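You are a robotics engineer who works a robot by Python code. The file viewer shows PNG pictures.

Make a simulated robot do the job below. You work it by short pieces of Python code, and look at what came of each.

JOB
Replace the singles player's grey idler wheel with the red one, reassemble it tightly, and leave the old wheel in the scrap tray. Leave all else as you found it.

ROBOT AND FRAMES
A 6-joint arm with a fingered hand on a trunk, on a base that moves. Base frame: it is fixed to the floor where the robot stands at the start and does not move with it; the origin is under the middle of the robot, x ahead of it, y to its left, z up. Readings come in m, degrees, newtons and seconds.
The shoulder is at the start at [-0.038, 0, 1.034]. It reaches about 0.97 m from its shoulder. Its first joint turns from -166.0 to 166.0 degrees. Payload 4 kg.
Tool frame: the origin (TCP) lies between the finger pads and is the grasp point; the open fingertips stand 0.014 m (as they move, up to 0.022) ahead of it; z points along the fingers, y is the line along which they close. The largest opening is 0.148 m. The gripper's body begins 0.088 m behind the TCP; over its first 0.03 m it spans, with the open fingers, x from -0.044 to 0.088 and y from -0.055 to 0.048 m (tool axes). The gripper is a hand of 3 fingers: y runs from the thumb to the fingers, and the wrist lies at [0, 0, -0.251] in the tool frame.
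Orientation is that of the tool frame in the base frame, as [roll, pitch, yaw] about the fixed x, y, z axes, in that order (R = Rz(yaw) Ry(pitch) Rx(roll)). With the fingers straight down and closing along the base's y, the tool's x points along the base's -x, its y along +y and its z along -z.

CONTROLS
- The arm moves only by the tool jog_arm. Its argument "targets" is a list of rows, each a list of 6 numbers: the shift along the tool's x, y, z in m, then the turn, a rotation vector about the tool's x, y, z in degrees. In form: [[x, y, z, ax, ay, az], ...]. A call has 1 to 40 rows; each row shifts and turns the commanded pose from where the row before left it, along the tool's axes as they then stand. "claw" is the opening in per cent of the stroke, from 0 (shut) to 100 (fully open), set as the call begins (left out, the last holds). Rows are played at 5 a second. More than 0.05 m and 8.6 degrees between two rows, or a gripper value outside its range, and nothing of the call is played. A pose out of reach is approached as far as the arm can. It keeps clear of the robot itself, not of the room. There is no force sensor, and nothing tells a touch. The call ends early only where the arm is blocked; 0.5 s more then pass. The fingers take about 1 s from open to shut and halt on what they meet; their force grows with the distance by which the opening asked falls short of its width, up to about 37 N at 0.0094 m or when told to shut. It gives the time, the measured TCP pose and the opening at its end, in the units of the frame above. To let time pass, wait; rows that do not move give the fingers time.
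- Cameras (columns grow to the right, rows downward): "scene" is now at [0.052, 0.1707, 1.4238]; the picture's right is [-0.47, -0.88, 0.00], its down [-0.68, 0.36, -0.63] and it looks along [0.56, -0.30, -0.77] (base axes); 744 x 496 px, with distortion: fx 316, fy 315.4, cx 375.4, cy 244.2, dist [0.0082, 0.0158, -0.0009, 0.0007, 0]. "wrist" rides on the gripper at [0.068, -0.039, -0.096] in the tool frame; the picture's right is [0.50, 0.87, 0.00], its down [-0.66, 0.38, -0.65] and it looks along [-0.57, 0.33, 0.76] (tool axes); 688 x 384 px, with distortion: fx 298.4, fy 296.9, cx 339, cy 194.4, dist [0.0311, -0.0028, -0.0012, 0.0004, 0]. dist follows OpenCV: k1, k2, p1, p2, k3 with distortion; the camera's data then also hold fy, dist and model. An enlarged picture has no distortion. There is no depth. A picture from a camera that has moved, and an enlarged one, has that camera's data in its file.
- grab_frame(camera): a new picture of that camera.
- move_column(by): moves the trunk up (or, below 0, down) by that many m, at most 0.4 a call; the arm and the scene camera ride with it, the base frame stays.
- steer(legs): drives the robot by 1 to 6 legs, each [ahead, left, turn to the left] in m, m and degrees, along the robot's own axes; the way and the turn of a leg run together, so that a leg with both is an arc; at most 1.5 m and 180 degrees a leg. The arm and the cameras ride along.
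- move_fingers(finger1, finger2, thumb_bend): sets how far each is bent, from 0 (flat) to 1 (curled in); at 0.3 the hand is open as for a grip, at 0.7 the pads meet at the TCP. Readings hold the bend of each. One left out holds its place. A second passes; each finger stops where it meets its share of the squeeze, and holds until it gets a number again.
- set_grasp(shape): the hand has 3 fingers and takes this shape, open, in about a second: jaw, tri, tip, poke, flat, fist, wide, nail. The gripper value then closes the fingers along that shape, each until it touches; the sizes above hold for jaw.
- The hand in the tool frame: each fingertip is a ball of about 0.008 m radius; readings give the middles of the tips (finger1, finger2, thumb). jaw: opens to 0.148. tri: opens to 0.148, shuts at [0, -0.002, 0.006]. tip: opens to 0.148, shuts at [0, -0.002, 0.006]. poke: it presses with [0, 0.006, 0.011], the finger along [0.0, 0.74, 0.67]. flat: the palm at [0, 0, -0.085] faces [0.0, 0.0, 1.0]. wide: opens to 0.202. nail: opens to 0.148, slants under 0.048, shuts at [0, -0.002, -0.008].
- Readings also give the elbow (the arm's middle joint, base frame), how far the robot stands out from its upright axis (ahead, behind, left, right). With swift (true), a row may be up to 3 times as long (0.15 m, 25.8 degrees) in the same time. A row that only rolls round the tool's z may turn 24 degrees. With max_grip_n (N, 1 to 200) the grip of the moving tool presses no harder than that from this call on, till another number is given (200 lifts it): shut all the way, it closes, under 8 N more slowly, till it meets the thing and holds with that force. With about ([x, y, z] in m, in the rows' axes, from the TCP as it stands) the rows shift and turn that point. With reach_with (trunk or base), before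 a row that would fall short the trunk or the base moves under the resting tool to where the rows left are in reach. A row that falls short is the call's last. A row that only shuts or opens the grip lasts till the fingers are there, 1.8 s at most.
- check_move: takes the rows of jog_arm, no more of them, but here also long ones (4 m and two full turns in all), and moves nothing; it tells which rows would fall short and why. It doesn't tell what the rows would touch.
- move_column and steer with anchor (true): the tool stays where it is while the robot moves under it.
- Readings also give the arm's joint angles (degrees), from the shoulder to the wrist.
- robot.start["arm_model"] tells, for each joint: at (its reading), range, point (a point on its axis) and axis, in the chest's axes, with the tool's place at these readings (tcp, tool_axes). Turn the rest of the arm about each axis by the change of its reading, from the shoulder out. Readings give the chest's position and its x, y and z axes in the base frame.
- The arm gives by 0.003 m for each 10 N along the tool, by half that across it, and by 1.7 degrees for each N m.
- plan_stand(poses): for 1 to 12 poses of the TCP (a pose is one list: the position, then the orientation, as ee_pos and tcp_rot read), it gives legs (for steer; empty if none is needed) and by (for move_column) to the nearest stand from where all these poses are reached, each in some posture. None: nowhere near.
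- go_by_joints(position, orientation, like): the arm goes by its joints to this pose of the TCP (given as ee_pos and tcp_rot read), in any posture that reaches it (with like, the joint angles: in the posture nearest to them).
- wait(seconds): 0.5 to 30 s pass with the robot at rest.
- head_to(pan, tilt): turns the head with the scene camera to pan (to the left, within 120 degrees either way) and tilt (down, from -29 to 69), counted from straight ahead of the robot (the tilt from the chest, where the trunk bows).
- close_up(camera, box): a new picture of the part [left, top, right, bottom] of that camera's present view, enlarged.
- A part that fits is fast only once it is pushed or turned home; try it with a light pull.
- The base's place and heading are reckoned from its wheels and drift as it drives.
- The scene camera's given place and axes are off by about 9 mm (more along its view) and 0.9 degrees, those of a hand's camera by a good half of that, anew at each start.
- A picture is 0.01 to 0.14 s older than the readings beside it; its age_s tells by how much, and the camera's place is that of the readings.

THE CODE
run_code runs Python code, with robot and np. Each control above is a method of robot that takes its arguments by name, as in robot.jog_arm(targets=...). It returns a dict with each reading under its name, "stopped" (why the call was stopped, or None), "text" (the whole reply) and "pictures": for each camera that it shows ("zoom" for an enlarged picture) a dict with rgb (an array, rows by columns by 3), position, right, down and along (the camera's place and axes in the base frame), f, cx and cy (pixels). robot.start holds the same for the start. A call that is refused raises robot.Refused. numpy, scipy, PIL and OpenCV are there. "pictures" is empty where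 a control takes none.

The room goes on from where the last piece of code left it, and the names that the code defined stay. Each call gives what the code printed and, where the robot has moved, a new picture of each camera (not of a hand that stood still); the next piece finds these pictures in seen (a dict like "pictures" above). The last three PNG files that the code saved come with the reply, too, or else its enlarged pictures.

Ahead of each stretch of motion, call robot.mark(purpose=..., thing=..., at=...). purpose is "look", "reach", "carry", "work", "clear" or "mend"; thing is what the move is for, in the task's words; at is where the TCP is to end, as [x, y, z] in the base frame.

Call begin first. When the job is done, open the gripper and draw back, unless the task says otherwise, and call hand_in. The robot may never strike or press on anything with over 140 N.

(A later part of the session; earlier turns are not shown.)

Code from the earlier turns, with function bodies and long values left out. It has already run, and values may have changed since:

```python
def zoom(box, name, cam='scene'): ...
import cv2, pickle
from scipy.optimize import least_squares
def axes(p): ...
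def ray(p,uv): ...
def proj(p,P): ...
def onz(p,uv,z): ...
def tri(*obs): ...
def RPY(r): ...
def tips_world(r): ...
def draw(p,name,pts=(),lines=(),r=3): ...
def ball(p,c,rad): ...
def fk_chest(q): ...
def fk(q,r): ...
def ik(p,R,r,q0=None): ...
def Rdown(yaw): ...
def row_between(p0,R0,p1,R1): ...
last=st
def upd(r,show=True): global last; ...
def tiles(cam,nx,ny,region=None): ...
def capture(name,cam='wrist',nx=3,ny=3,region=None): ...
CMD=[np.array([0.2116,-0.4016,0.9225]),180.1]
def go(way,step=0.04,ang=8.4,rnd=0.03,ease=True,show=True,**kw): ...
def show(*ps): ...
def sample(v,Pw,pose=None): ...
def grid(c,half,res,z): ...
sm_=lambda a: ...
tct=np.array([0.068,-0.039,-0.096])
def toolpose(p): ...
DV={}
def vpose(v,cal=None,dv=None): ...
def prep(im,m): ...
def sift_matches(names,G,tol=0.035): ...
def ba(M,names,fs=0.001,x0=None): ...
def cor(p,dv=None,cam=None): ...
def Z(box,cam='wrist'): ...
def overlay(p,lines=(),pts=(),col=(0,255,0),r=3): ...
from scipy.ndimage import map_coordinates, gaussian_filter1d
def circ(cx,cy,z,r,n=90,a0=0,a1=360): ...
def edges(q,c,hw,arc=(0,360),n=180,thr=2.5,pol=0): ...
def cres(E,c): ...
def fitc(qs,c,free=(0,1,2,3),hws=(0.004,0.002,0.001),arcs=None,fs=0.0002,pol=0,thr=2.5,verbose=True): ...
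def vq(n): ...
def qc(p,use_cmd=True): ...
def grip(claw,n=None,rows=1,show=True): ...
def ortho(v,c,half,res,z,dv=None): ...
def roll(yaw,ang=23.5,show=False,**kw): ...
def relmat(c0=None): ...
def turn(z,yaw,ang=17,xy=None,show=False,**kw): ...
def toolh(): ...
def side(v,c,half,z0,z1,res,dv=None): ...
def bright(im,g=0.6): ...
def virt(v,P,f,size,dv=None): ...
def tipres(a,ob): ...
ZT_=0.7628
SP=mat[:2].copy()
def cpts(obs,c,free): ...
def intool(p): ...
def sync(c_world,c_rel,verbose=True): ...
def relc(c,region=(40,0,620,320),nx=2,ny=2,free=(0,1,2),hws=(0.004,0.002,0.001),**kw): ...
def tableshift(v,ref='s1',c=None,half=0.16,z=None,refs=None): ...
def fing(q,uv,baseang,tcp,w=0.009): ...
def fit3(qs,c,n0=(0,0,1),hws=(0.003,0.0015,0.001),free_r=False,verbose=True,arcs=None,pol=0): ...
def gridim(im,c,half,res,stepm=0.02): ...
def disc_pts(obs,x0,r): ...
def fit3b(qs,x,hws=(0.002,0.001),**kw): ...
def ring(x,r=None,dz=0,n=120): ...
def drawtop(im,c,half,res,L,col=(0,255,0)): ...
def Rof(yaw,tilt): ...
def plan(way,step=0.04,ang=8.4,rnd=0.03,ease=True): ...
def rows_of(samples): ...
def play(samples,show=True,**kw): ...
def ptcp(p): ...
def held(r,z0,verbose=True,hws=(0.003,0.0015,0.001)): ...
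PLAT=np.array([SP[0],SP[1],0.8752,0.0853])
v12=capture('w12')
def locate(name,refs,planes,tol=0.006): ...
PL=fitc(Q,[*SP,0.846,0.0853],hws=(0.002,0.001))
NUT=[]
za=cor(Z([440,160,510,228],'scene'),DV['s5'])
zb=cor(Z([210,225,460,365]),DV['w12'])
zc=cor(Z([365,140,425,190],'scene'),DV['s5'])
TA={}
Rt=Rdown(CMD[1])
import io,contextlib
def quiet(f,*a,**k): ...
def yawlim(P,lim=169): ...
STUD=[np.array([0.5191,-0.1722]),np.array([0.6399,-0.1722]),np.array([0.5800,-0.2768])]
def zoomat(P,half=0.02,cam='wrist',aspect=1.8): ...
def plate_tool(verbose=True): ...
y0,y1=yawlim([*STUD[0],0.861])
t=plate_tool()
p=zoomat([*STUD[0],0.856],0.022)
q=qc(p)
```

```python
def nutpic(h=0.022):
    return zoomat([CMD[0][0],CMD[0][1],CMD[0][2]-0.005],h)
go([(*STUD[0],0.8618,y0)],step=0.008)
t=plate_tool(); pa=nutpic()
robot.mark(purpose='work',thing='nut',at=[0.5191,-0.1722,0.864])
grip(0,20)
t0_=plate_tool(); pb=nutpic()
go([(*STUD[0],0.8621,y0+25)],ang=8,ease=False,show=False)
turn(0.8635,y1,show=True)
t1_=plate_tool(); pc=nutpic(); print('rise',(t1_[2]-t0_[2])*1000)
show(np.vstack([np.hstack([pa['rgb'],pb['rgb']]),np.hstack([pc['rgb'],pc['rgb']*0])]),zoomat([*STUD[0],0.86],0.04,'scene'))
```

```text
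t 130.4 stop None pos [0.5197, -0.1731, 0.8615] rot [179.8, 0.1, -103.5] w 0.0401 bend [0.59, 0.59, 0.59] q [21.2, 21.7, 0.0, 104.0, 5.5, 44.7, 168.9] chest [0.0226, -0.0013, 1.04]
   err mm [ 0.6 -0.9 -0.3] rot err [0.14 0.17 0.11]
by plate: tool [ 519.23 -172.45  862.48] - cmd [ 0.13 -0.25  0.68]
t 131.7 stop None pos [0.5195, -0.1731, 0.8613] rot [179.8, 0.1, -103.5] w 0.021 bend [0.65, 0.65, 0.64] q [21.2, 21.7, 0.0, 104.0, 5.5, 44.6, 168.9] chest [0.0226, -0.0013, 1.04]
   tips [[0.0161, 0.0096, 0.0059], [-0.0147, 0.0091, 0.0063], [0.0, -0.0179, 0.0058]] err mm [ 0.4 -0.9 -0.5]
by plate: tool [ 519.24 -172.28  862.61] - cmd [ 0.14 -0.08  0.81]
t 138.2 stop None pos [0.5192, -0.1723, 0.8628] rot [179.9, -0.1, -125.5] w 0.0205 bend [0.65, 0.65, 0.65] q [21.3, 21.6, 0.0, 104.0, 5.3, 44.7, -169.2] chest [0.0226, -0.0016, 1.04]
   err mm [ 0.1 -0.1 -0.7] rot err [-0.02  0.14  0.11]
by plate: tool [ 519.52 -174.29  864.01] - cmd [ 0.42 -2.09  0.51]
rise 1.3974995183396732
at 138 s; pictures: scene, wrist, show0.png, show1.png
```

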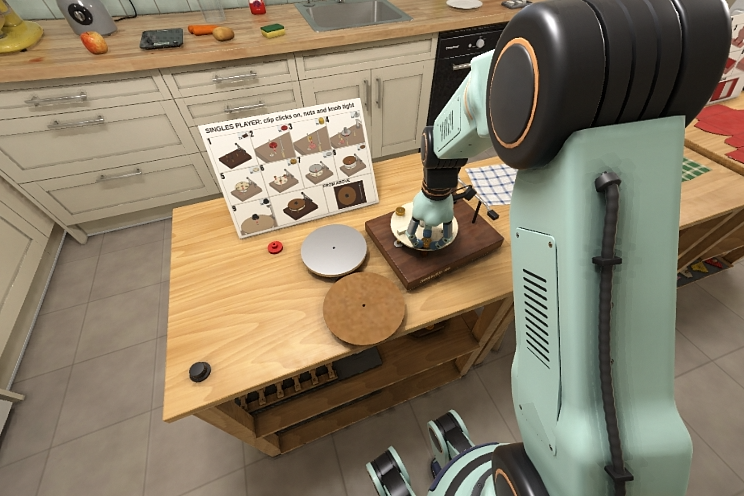

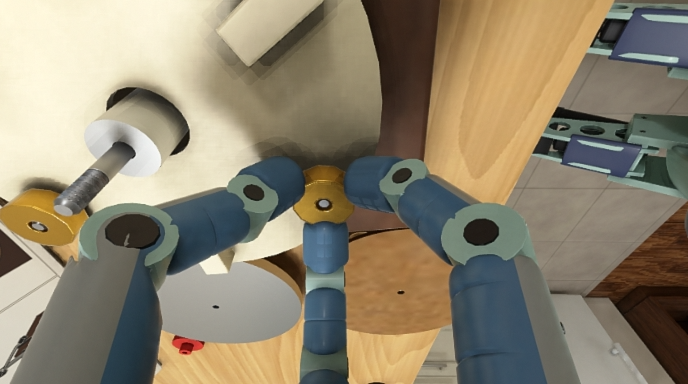

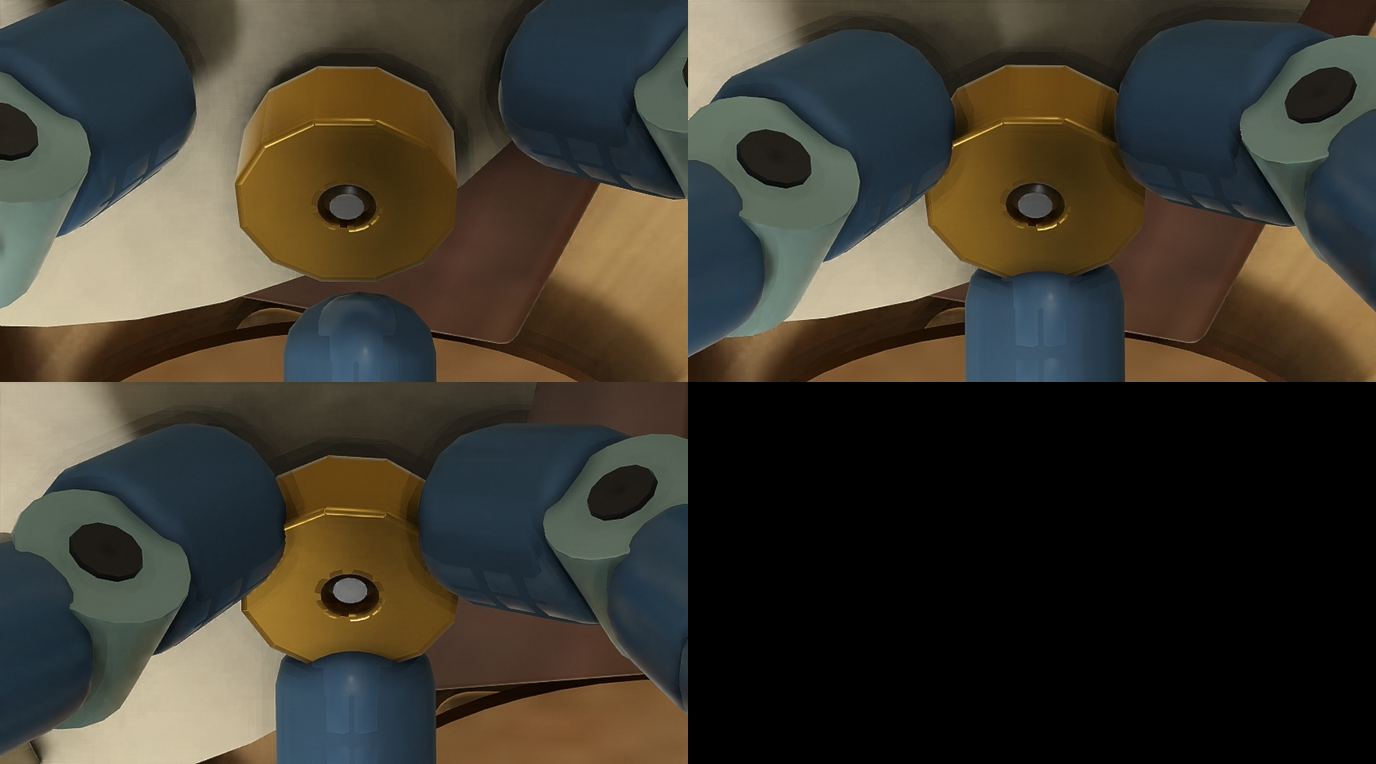

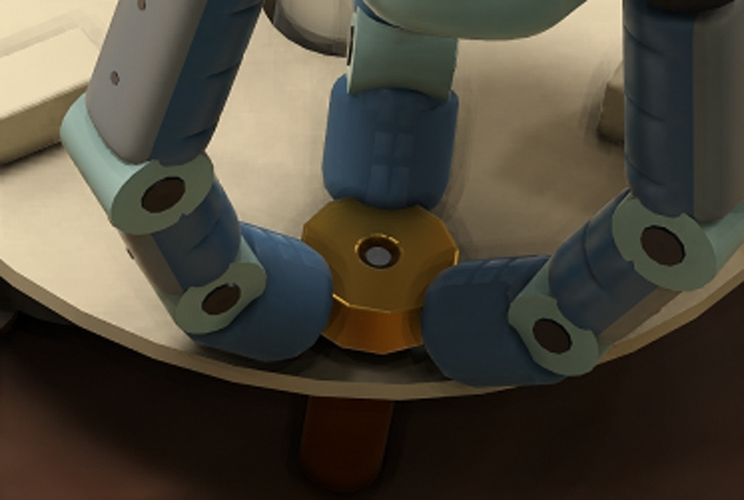

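```python
def nut_height(xy,z0):
    """top of the nut over its stud, from the head camera"""
    p=zoomat([xy[0],xy[1],z0],0.02,'scene'); q=cor(p,DV['s5'],'scene')
    g=cv2.GaussianBlur(p['rgb'].astype(np.float32),(0,0),1.2).sum(2); best=[]
    for z in np.arange(z0-0.004,z0+0.007,0.0001):
        sc_=[]
        for dx in (-0.0008,0,0.0008):
            o=dx*np.array([q['right'][0],q['right'][1]])
            a=proj(q,circ(xy[0]+o[0],xy[1]+o[1],z,0.0029,n=40));b=proj(q,circ(xy[0]+o[0],xy[1]+o[1],z,0.0052,n=40))
            sc_.append(np.median(map_coordinates(g,[b[:,1],b[:,0]],order=1))-np.mean(map_coordinates(g,[a[:,1],a[:,0]],order=1)))
        best.append((max(sc_),z))
    z=max(best)[1]; return z,overlay(q,[circ(*xy,z,0.0035)])[130:370,250:490]
def unscrew_stroke(xy,zs,y0,y1,pull=0.003,first=False):
    if not first:
        go([(*xy,zs,CMD[1])],claw=26,show=False); roll(y0)
        grip(0,20,show=False)
    turn(zs+0.001+pull,y1,xy=xy)
NH=[nut_height(STUD[0],0.861)]; print(NH[-1][0])
for k in (1,2):
    unscrew_stroke(STUD[0],0.862+0.001*k,y0,y1)
    NH.append(nut_height(STUD[0],NH[-1][0]+0.001)); print(k+1,NH[-1][0],last['ee_pos'],last['time'],last['gripper_width'])
    if NH[-1][0]-NH[-2][0]>0.0019: break
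show(np.hstack([n[1] for n in NH]),nutpic())
```

```text
0.8609999999999995
2 0.8617999999999991 [0.5196, -0.1719, 0.8649] 149.9 0.0215
3 0.8614999999999988 [0.52, -0.1725, 0.8652] 160.6 0.0199
at 161 s; pictures: scene, wrist, show0.png, show1.png
```

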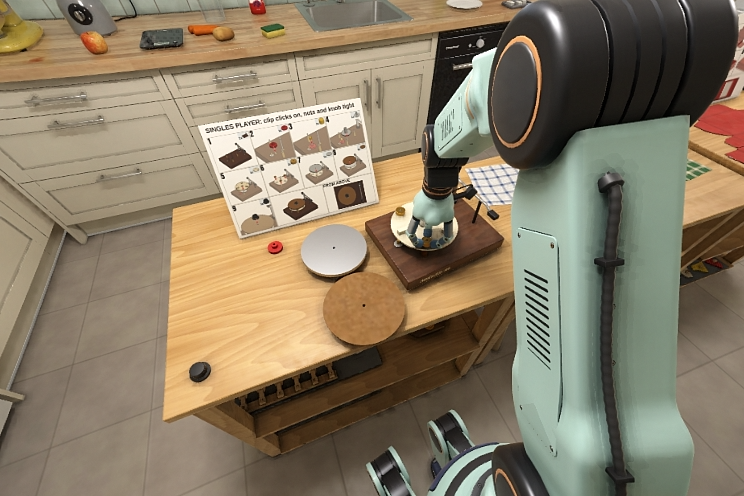

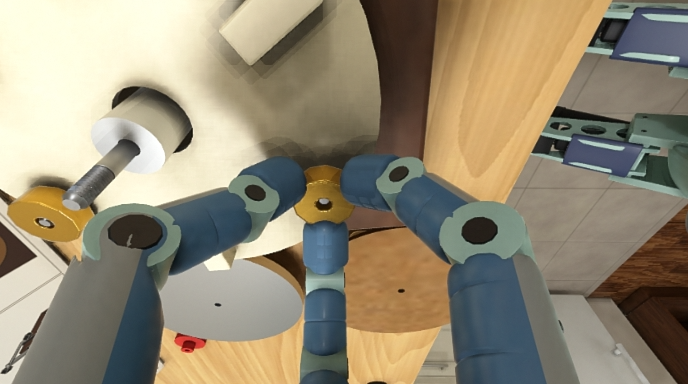

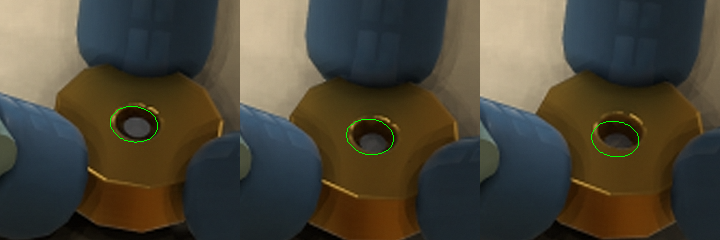

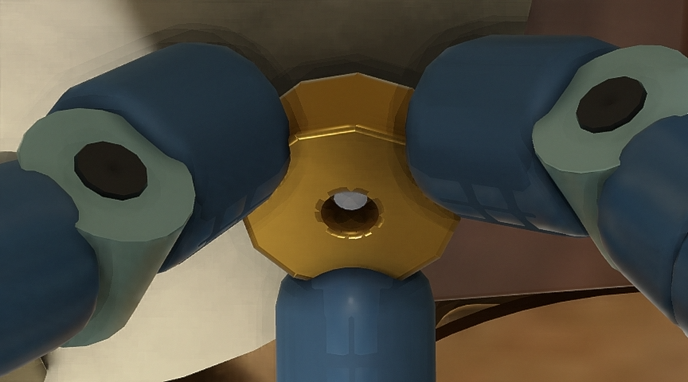

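```python
unscrew_stroke(STUD[0],0.865,y0,y1); print(last['ee_pos'],CMD)
show(nutpic(),zoomat([*STUD[0],0.86],0.03,'scene'))
```

```text
[0.5193, -0.1712, 0.8674] [array([ 0.5191, -0.1722,  0.869 ]), 234.39006177478882]
at 171 s; pictures: scene, wrist, show0.png, show1.png
```

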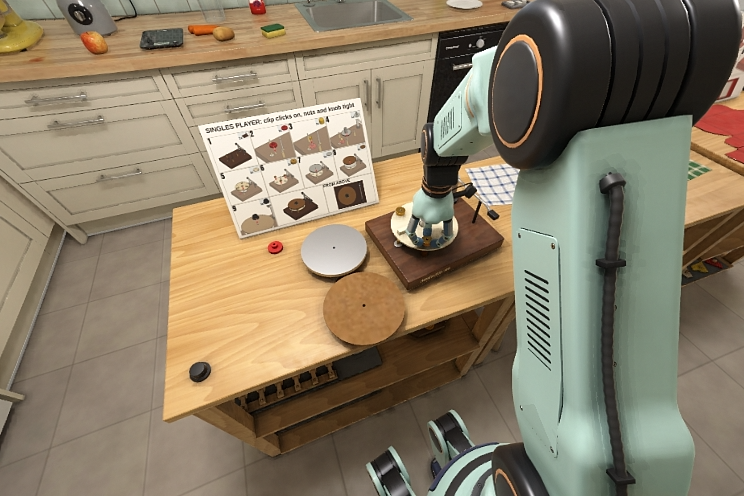

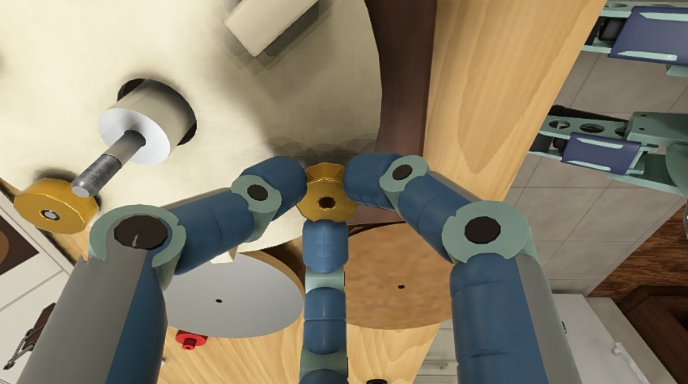

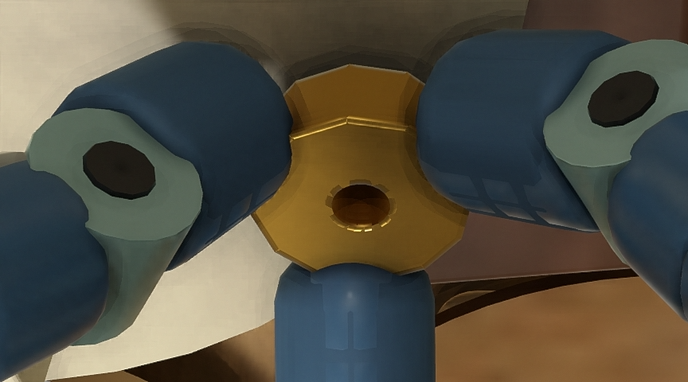

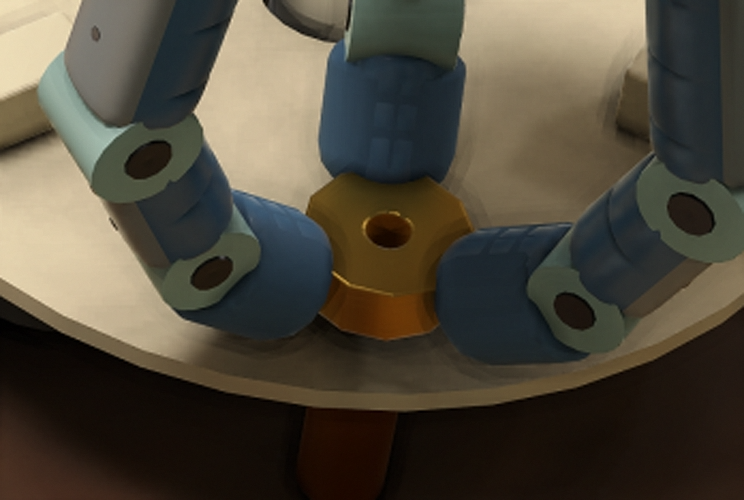

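```python
PP=np.array([0.6579,0.0165]); ZPP=0.7945
NPARK=[PP+0.043*np.array([np.cos(a),np.sin(a)]) for a in np.radians([60,180,-60])]
robot.mark(purpose='carry',thing='nut',at=[float(NPARK[0][0]),float(NPARK[0][1]),0.809])
go([(*STUD[0],0.90,y1)],step=0.008)
p=nutpic(); q=intool(p)
def poly(c,r,z,ph,n=12): return circ(c[0],c[1],z,r,n=n+1,a0=ph,a1=ph+360)
ps_=zoomat([*STUD[0],0.875],0.04,'scene')
show(p,ps_)
```

```text
t 172.7 stop None pos [0.5193, -0.1719, 0.9003] rot [180.0, 0.0, -125.3] w 0.0179 bend [0.64, 0.65, 0.66] q [21.5, 18.0, 0.0, 102.6, 4.9, 49.6, -169.0] chest [0.0225, -0.0012, 1.04]
   err mm [0.2 0.3 0.3] rot err [ 0.   -0.    0.31]
at 173 s; pictures: scene, wrist, show0.png, show1.png
```

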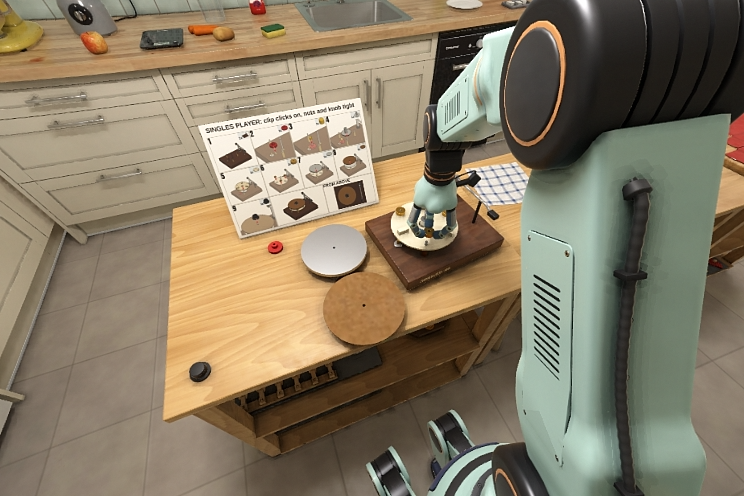

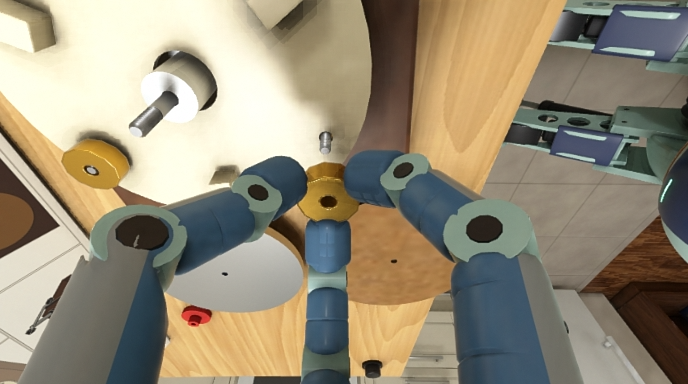

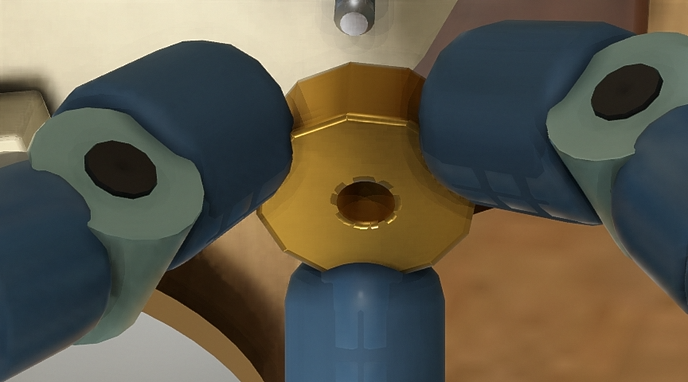

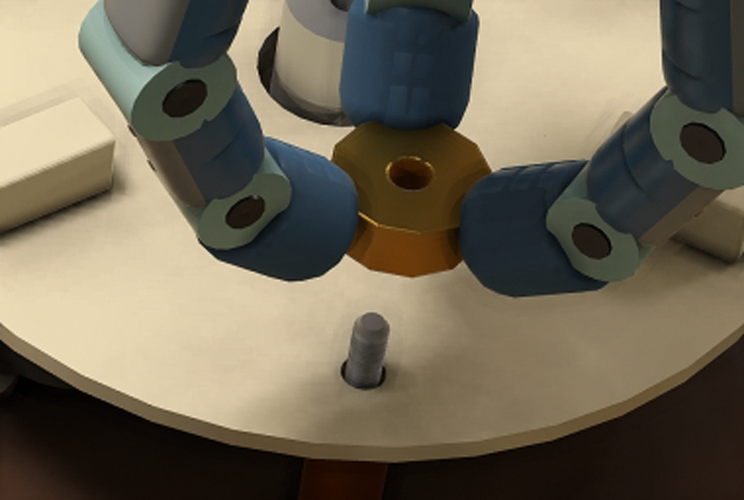

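```python
tool=np.array(last['ee_pos'])*0.5+toolpose(p)[1]*0.5
qw=intool(p); qw['position']=qw['position']+tool; qs_=cor(ps_,DV['s5'],'scene')
Xh,e=tri((qw,(366,202)),(qs_,(409,172))); print('hole - tool',(Xh-tool)*1000,e)
Xs,e=tri((qw,(354,23)),(qs_,(372,321))); print('stud top',Xs,e)
for uv in [(353,62),(409,68),(302,77)]:
    o,d=ray(qw,uv); s=least_squares(lambda s:np.linalg.norm((o+s*d)[:2]-Xh[:2])-0.013,[0.10]).x[0]; print((o+s*d-tool)*1000)
def park_nut(k,yaw=120):
    P=NPARK[k]
    robot.mark(purpose='carry',thing='nut',at=[float(P[0]),float(P[1]),ZPP+0.0135])
    go([(CMD[0][0],CMD[0][1]+0.01,0.92,CMD[1]-15),(P[0],P[1],0.89,yaw),(P[0],P[1],ZPP+0.022,yaw)],step=0.04,rnd=0.045,ang=14,swift=True,show=False)
    c=quiet(relc,np.r_[PP,ZPP,PLAT[3]],region=(0,0,688,384)); print('platter rel',c*1000)
    dz=(-c[2])-0.0135
    go([(CMD[0][0],CMD[0][1],CMD[0][2]-dz-0.0003,yaw)],step=0.004,show=False)
    robot.mark(purpose='clear',thing='nut',at=[float(P[0]),float(P[1]),0.86])
    grip(26)
    return nutpic()
pk0=park_nut(0); show(pk0)
```

```text
hole - tool [-2.6241 -0.9395 -2.0654] [0.0001, 0.0001]
stud top [ 0.5192 -0.1724  0.8607] [0.0004, 0.0004]
[ -2.4614 -13.9385 -10.9705]
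[ -8.5964 -12.4865 -10.9871]
[  3.5536 -12.3779 -11.1357]
platter rel [-21.0985 -36.4515 -23.3302  85.3   ]
t 178.4 stop None pos [0.6782, 0.055, 0.8071] rot [179.9, 0.0, 120.3] w 0.0406 bend [0.59, 0.59, 0.59] q [-5.0, 42.9, 0.0, 71.7, -1.0, 54.6, -24.6] chest [0.0225, -0.0012, 1.04]
   tips [[0.024, 0.0144, 0.0056], [-0.0239, 0.0144, 0.0062], [-0.0001, -0.0277, 0.0053]] err mm [-1.2  1.3  0.7]
at 178 s; pictures: scene, wrist, show0.png
```

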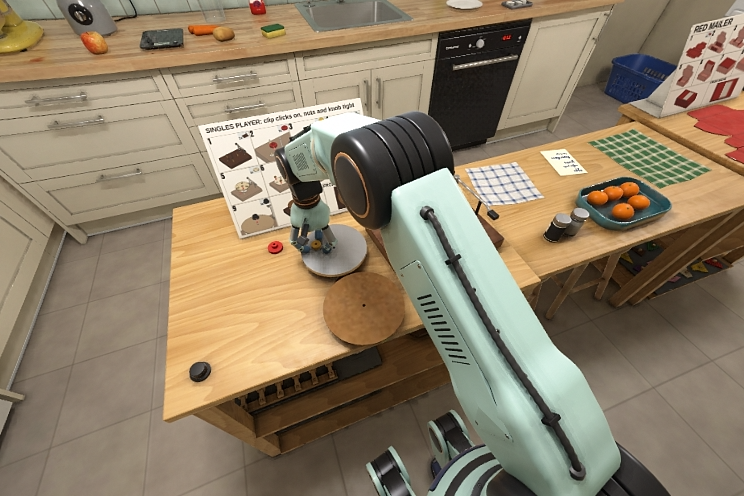

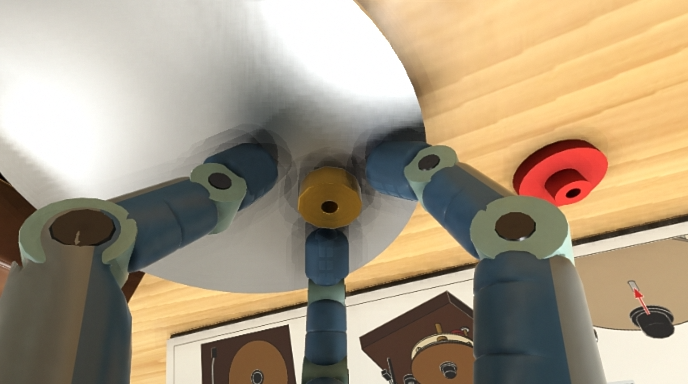

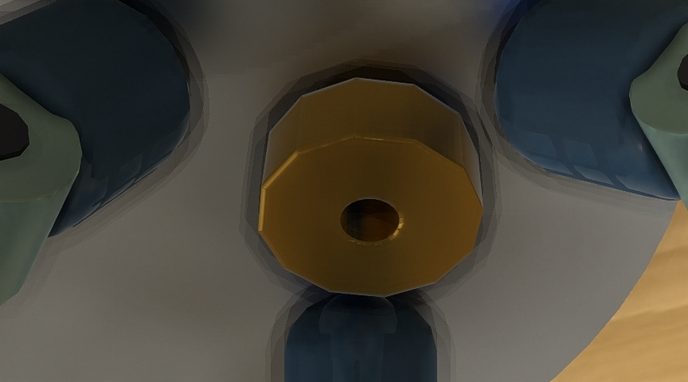

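```python
vred=capture('wred',nx=1,ny=1,region=(490,125,630,215))
def hole_rel(z_rel,xy=(0,0),r=0.0035,half=0.012,hws=(0.0012,0.0006),pol=1):
    """centre of a round hole whose height under the TCP is known"""
    p=zoomat(CMD[0]+[xy[0],xy[1],z_rel],half); q=intool(p)
    c=fitc([q],[xy[0],xy[1],z_rel,r],free=(0,1),hws=hws,pol=pol); return c,overlay(q,[circ(*c)])
def to_nut(k,via=None):
    xy=STUD[k]; y0,y1=yawlim([*xy,0.861])
    robot.mark(purpose='reach',thing='nut',at=[float(xy[0]),float(xy[1]),0.862])
    go([(CMD[0][0],CMD[0][1],CMD[0][2]+0.02,CMD[1])],step=0.02,ease=False,show=False)
    go([(CMD[0][0],CMD[0][1]-0.01,0.92,CMD[1]-0.15*(CMD[1]-y0)),(*xy,0.925,y0+8),(*xy,0.885,y0)],step=0.04,rnd=0.035,ang=14,swift=True,claw=26)
    return y0,y1
y0,y1=to_nut(1)
t=plate_tool(); p=zoomat([*STUD[1],0.856],0.022); q=qc(p)
show(overlay(q,[circ(*STUD[1],0.860,0.0035),circ(*STUD[1],0.860,0.013),circ(*STUD[1],0.850,0.013)]))
```

```text
t 183.0 stop None pos [0.6404, -0.1713, 0.885] rot [-179.8, 0.2, -97.2] w 0.0405 bend [0.6, 0.59, 0.59] q [17.2, 34.7, 0.0, 74.5, 3.7, 60.5, 168.6] chest [0.0226, -0.0013, 1.04]
   err mm [0.5 0.9 0. ] rot err [ 0.17 -0.22  0.34]
by plate: tool [ 639.82 -171.6   887.14] - cmd [-0.08  0.6   2.14]
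at 183 s; pictures: scene, wrist, show0.png
```

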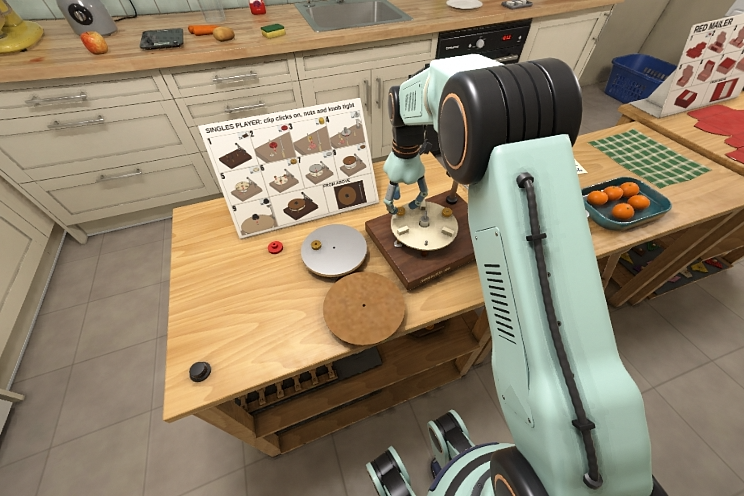

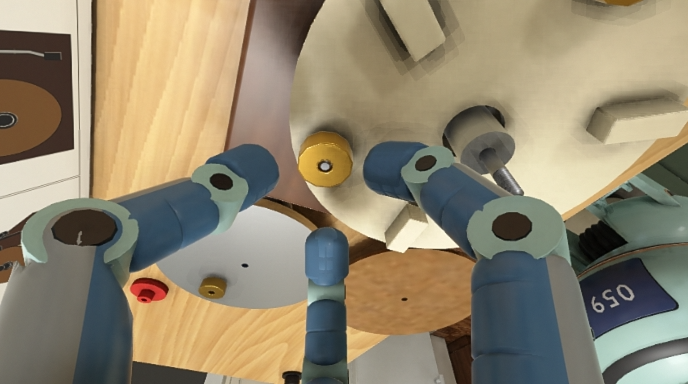

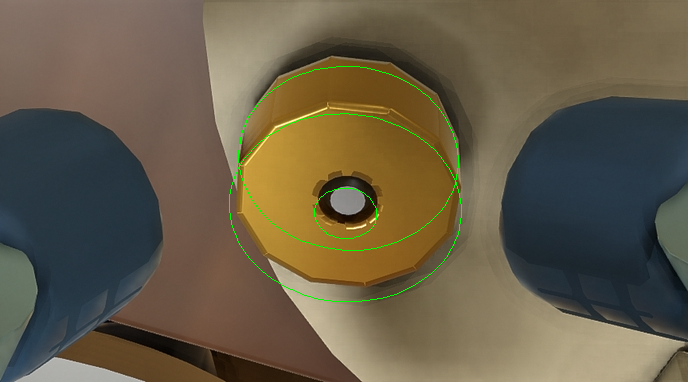

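```python
def unscrew(k,y0,y1,t):
    xy=STUD[k]; CMD[0]=t.copy()
    go([(*xy,0.8620,y0)],step=0.008,show=False)
    robot.mark(purpose='work',thing='nut',at=[float(xy[0]),float(xy[1]),0.867])
    grip(0,20); pics=[nutpic(0.016)]
    go([(*xy,0.8622,y0+20)],ang=8,ease=False,show=False); turn(0.8640,y1); pics.append(nutpic(0.016))
    for j in (1,2):
        unscrew_stroke(xy,0.862+0.001*j,y0,y1,pull=0.0015); pics.append(nutpic(0.016))
    go([(*xy,0.8652,CMD[1])],claw=26,show=False); roll(y0); grip(0,20,show=False)
    turn(0.8705,y0+150,show=True); pics.append(nutpic(0.016))
    return pics
pics=unscrew(1,y0,y1,t)
show(np.hstack([p['rgb'][:,190:500] for p in pics]))
```

```text
t 186.1 stop None pos [0.6398, -0.1714, 0.8595] rot [-179.8, 0.1, -97.1] w 0.0195 bend [0.65, 0.65, 0.64] q [17.1, 36.5, 0.0, 75.7, 3.8, 57.6, 168.4] chest [0.0226, -0.0014, 1.04]
   tips [[0.0152, 0.0083, 0.0056], [-0.0153, 0.0084, 0.0063], [0.0004, -0.018, 0.0055]] err mm [-0.1  0.8 -2.5]
t 223.8 stop None pos [0.6413, -0.1713, 0.8675] rot [179.8, 0.1, 52.9] w 0.0205 bend [0.65, 0.65, 0.64] q [17.1, 35.9, 0.0, 75.3, 3.5, 58.5, 18.6] chest [0.0225, -0.0013, 1.04]
   err mm [ 1.4  0.9 -3. ] rot err [-0.2  -0.1   0.44]
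at 224 s; pictures: scene, wrist, show0.png
```

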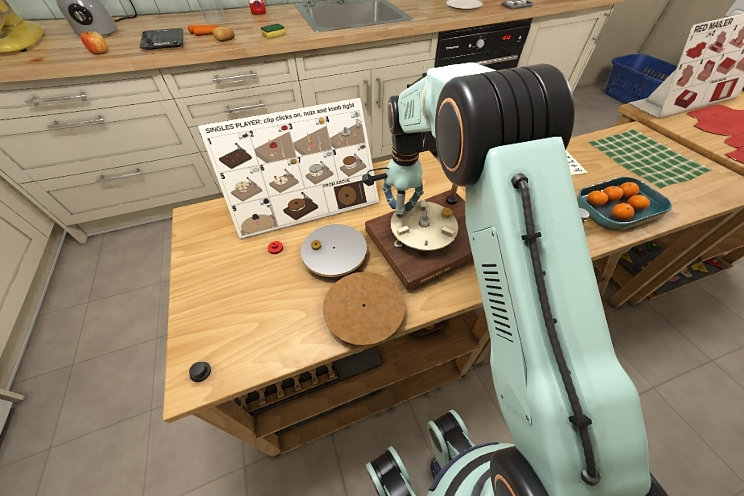

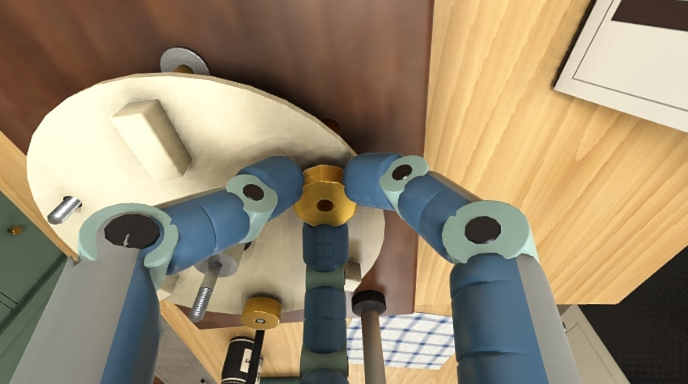

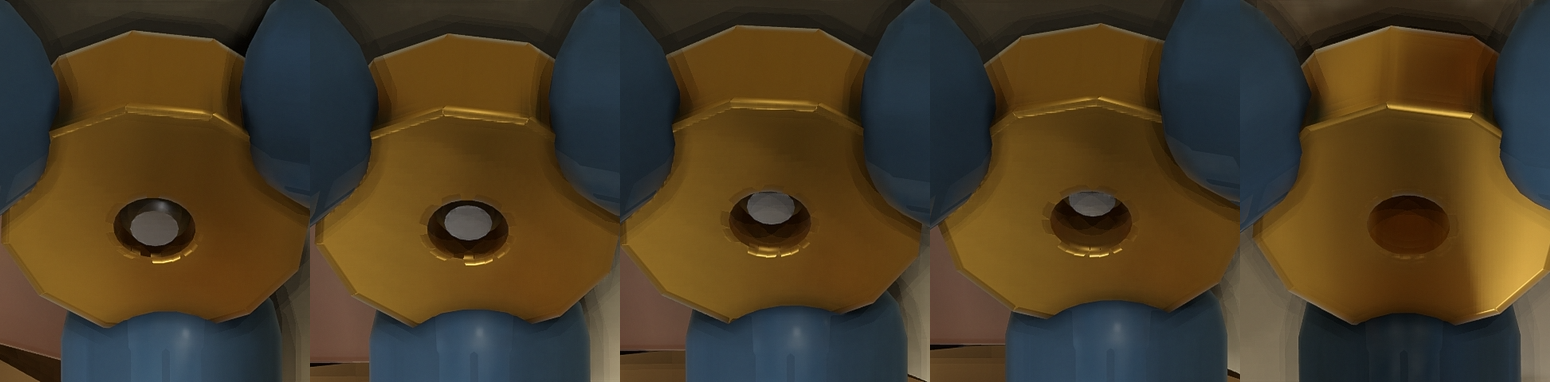

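```python
robot.mark(purpose='carry',thing='nut',at=[float(NPARK[1][0]),float(NPARK[1][1]),0.807])
go([(*STUD[1],0.895,CMD[1])],step=0.01,ease=False,show=False)
def park_nut(k,yaw):
    P=NPARK[k]
    go([(CMD[0][0],CMD[0][1]+0.01,0.92,CMD[1]+0.1*(yaw-CMD[1])),(P[0],P[1],0.89,yaw),(P[0],P[1],ZPP+0.022,yaw)],step=0.04,rnd=0.045,show=False)
    c=quiet(relc,np.r_[PP,ZPP,PLAT[3]],region=(0,0,688,384)); print('platter rel',c*1000,'expected',(np.r_[PP,ZPP]-CMD[0])*1000)
    dz=np.clip((-c[2])-0.0127,0.006,0.012)
    go([(CMD[0][0],CMD[0][1],CMD[0][2]-dz,yaw)],step=0.004,show=False)
    robot.mark(purpose='clear',thing='nut',at=[float(P[0]),float(P[1]),0.86])
    grip(26)
    return nutpic()
pk1=park_nut(1,20)
y0,y1=to_nut(2)
t=plate_tool(); p=zoomat([*STUD[2],0.856],0.022); q=qc(p); q['position']=q['position']+t-CMD[0]
show(pk1,overlay(q,[circ(*STUD[2],0.860,0.0035),circ(*STUD[2],0.860,0.013),circ(*STUD[2],0.850,0.013)]))
```

```text
platter rel [ 42.8621   0.5459 -20.5974  85.3   ] expected [ 43.  -0. -22.]
t 229.2 stop None pos [0.6143, 0.0161, 0.8076] rot [180.0, 0.0, 20.4] w 0.041 bend [0.59, 0.58, 0.59] q [-1.6, 33.9, 0.0, 90.4, -0.3, 45.0, 71.5] chest [0.0225, -0.0012, 1.04]
   tips [[0.0239, 0.0138, 0.0062], [-0.027, 0.0148, 0.0058], [-0.0005, -0.0276, 0.0058]] err mm [-0.6 -0.4 -1. ]
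t 233.0 stop None pos [0.5816, -0.276, 0.8831] rot [179.8, -0.2, -110.1] w 0.039 bend [0.6, 0.6, 0.59] q [29.0, 33.6, 0.0, 78.7, 5.9, 58.8, 168.7] chest [0.0225, -0.0012, 1.04]
   err mm [ 1.6  0.8 -1.9] rot err [-0.12  0.26  0.59]
by plate: tool [ 581.4  -277.52  884.09] - cmd [ 1.4  -0.72 -0.91]
at 233 s; pictures: scene, wrist, show0.png, show1.png
```

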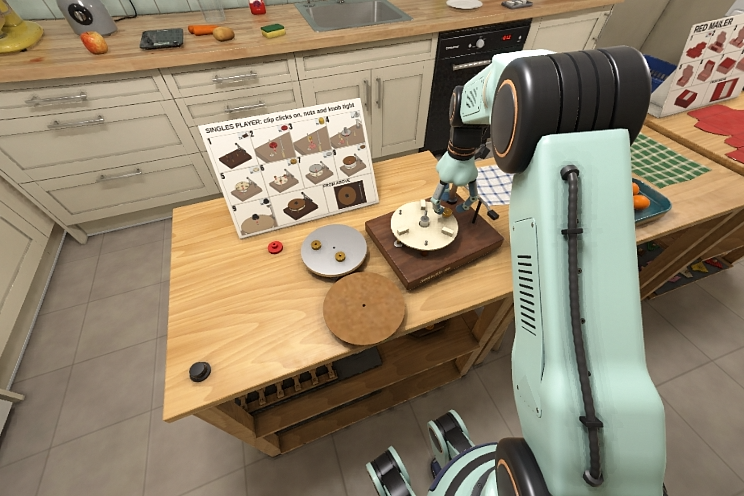

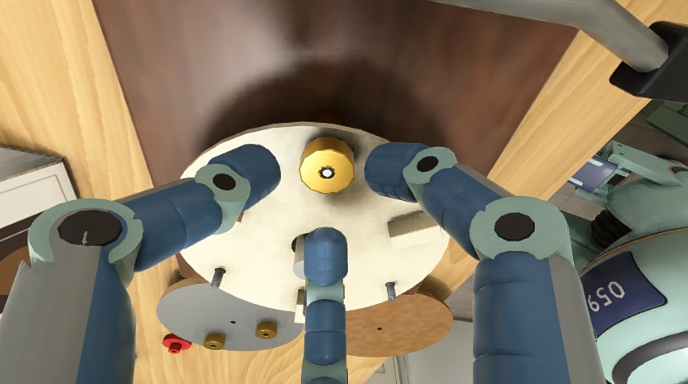

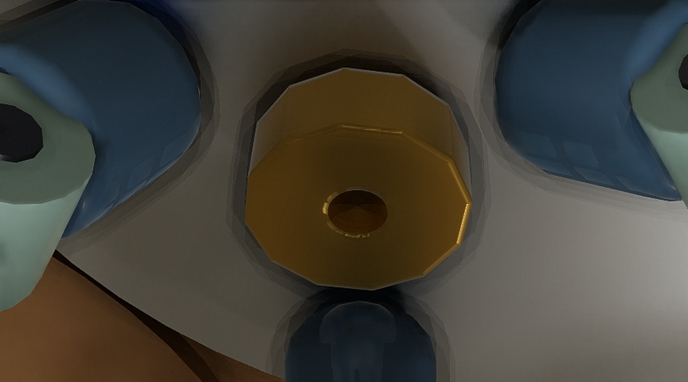

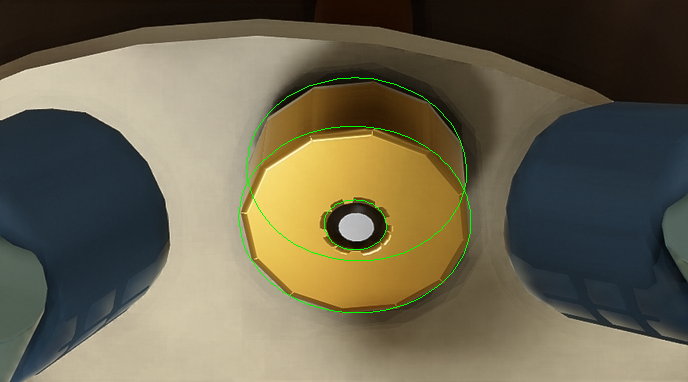

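```python
CMD[1]+=0.4; y0+=0.4
pics=unscrew(2,y0,y1,t)
show(np.hstack([p['rgb'][:,190:500] for p in pics]))
```

```text
t 235.7 stop None pos [0.5799, -0.2765, 0.8615] rot [179.7, -0.2, -110.1] w 0.0205 bend [0.65, 0.65, 0.64] q [28.8, 35.0, 0.0, 80.1, 6.0, 55.9, 168.5] chest [0.0227, -0.0014, 1.04]
   tips [[0.0152, 0.0105, 0.0049], [-0.0144, 0.0088, 0.0058], [0.0005, -0.0167, 0.0058]] err mm [-0.1  0.3 -0.5]
t 274.5 stop None pos [0.5791, -0.2759, 0.8692] rot [179.9, -0.3, 39.7] w 0.0218 bend [0.65, 0.66, 0.64] q [29.0, 34.1, 0.0, 80.5, 6.3, 56.1, 18.1] chest [0.0223, -0.0015, 1.04]
   err mm [-0.9  0.9 -1.3] rot err [ 0.11 -0.29 -0.01]
at 274 s; pictures: scene, wrist, show0.png
```

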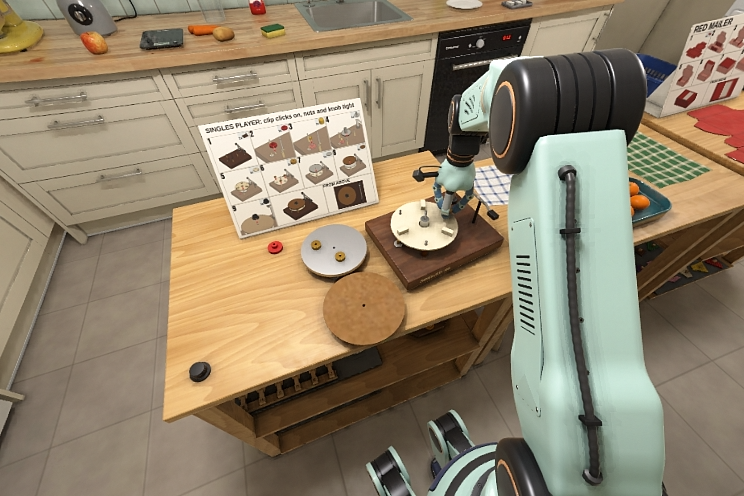

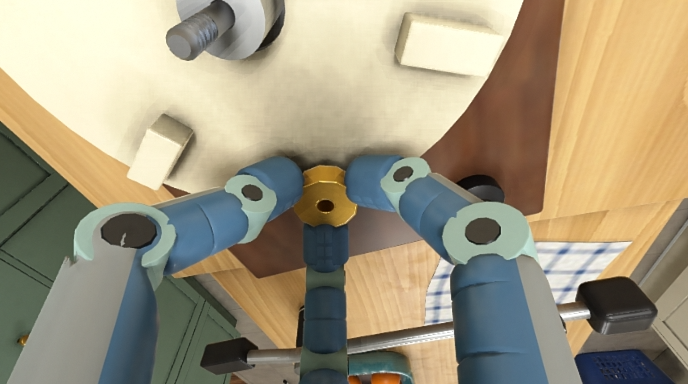

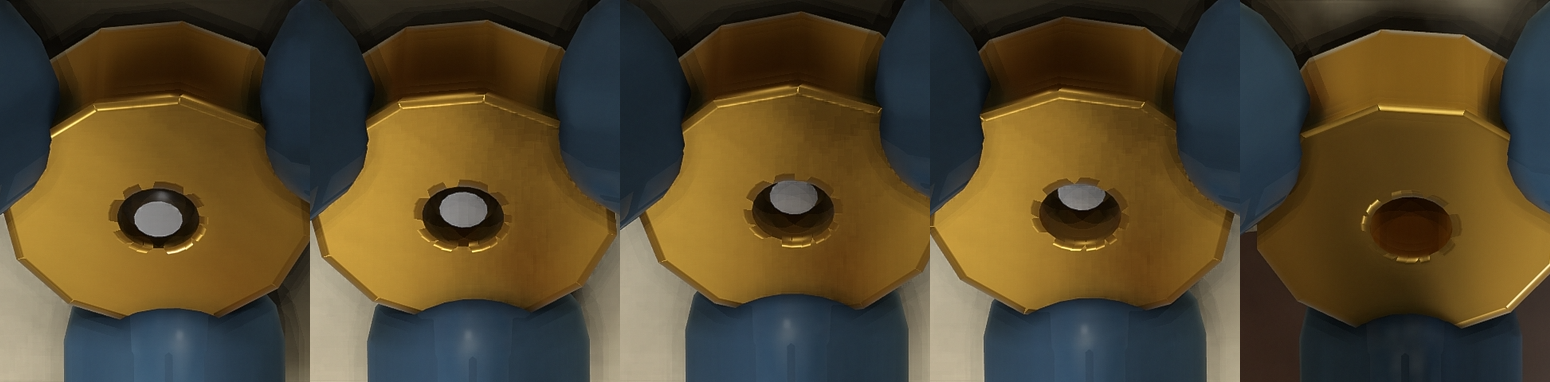

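```python
robot.mark(purpose='carry',thing='nut',at=[float(NPARK[2][0]),float(NPARK[2][1]),0.807])
go([(*STUD[2],0.91,CMD[1])],step=0.012,ease=False,show=False)
P=NPARK[2]
go([(STUD[2][0]+0.004,STUD[2][1]+0.01,0.935,CMD[1]+5),(P[0],P[1],0.90,90),(P[0],P[1],ZPP+0.022,90)],step=0.04,rnd=0.03,show=False)
c=quiet(relc,np.r_[PP,ZPP,PLAT[3]],region=(0,0,688,384)); print('platter rel',c*1000,'expected',(np.r_[PP,ZPP]-CMD[0])*1000)
go([(CMD[0][0],CMD[0][1],CMD[0][2]-np.clip(-c[2]-0.0127,0.006,0.012),90)],step=0.004,show=False)
robot.mark(purpose='clear',thing='nut',at=[float(P[0]),float(P[1]),0.86])
grip(26); pk2=nutpic()
robot.mark(purpose='reach',thing='plate',at=[float(SP[0]),float(SP[1]),0.839])
go([(CMD[0][0],CMD[0][1],CMD[0][2]+0.025,CMD[1])],step=0.02,ease=False,show=False)
go([(CMD[0][0]-0.005,CMD[0][1]-0.01,0.925,100),(*SP,0.935,140)],step=0.04,rnd=0.04,claw=100,show=False)
upd(robot.set_grasp(shape='wide'))
v13=capture('w13'); s6=capture('s6','scene',3,2,(290,175,495,290))
show(pk2,Z([290,175,480,290],'scene'))
```

```text
platter rel [-21.2484  36.304  -21.8678  85.3   ] expected [-21.5     37.2391 -22.    ]
t 280.9 stop None pos [0.6781, -0.0194, 0.8066] rot [179.9, -0.2, 90.0] w 0.0426 bend [0.57, 0.58, 0.6] q [2.0, 42.6, 0.0, 72.4, 0.8, 54.3, -2.3] chest [0.0223, -0.0012, 1.04]
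   tips [[0.0263, 0.0164, 0.0063], [-0.0268, 0.0155, 0.0058], [-0.0005, -0.028, 0.0057]] err mm [-1.3  1.3 -0.7]
t 285.1 stop None pos [0.5794, -0.2059, 0.9342] rot [179.8, 0.1, 139.9] w 0.2017 bend [0.05, 0.05, 0.0] q [23.0, 24.8, 0.0, 84.7, 5.0, 60.7, -75.0] chest [0.0225, -0.0012, 1.04]
at 285 s; pictures: scene, wrist, show0.png, show1.png
```

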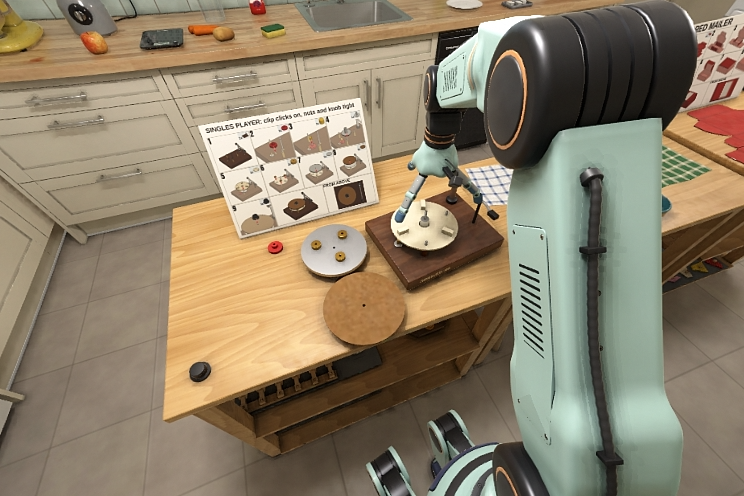

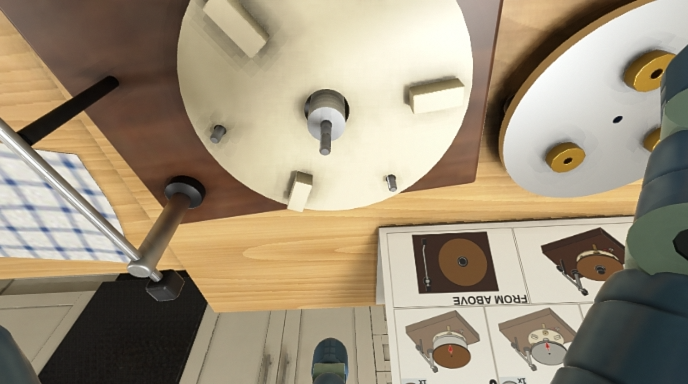

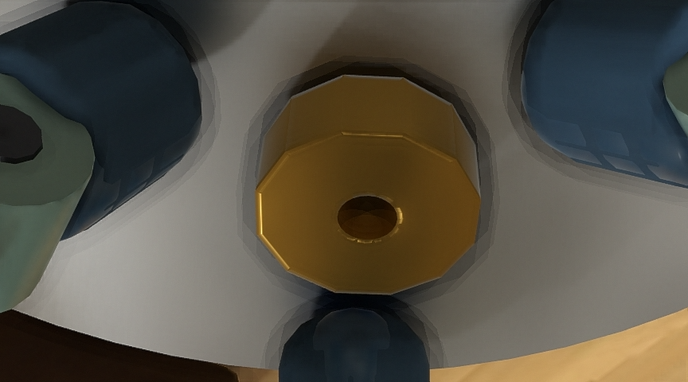

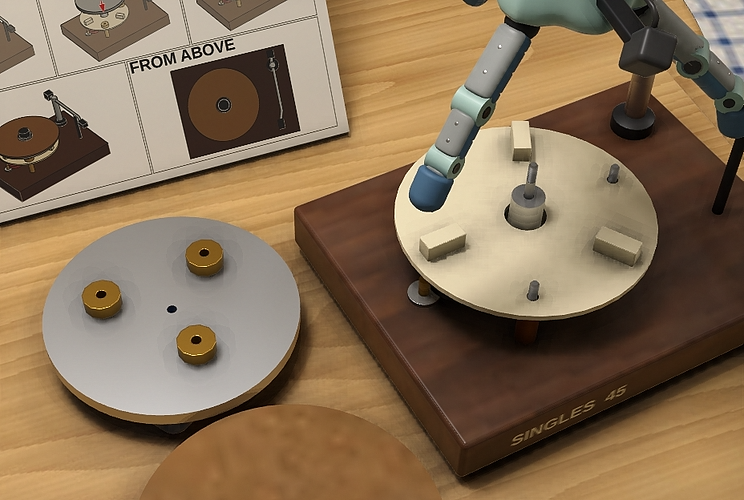

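```python
locate('w13',['s1','w2','w9','w12'],[((0.62,-0.2),(0.28,0.25),ZT_)])
locate('s6',['s1'],[((0.62,-0.1),(0.28,0.3),ZT_)])
PL2=fitc(vq('w13')+vq('s6')+vq('w12'),PL,hws=(0.002,0.001))
fitc(vq('w13'),PL,free=(0,1,2),hws=(0.002,0.001))
def zc_(box,cam,dv): return cor(Z(box,cam),dv,cam)
zw_=[zc_(b,'wrist',DV['w13']) for b in ([365,165,420,200],[190,115,245,150],[285,80,370,165])]
zs_=zc_([405,200,455,250],'scene',DV['s6']); zs2=zc_([392,200,462,250],'scene',DV['s6'])
L=[circ(*s,z,r) for s in STUD for z,r in [(0.8605,0.002),(0.848,0.0035)]]+[circ(*SP,0.8928,0.002),circ(*SP,0.865,0.011),circ(*SP,0.848,0.0135)]
show(np.vstack([np.hstack([overlay(z,L) for z in zw_[:2]]),np.hstack([overlay(zw_[2],L),zw_[2]['rgb']])]),overlay(zs_,L))
```

```text
w13 n 1100 dv [-0.18  2.4  -1.94 -2.15  0.18 -5.43] med 0.5015637372000059
s6 n 579 dv [ 0.2  -0.39 -0.07  0.42 -0.06  0.56] med 0.15972717650925006
circle [ 579.67 -207.05  847.09   85.44] n 422 med 0.121 inl 0.77
circle [ 580.31 -205.89  846.29   85.47] n 132 med 0.065 inl 1.0
at 285 s; pictures: show0.png, show1.png
```

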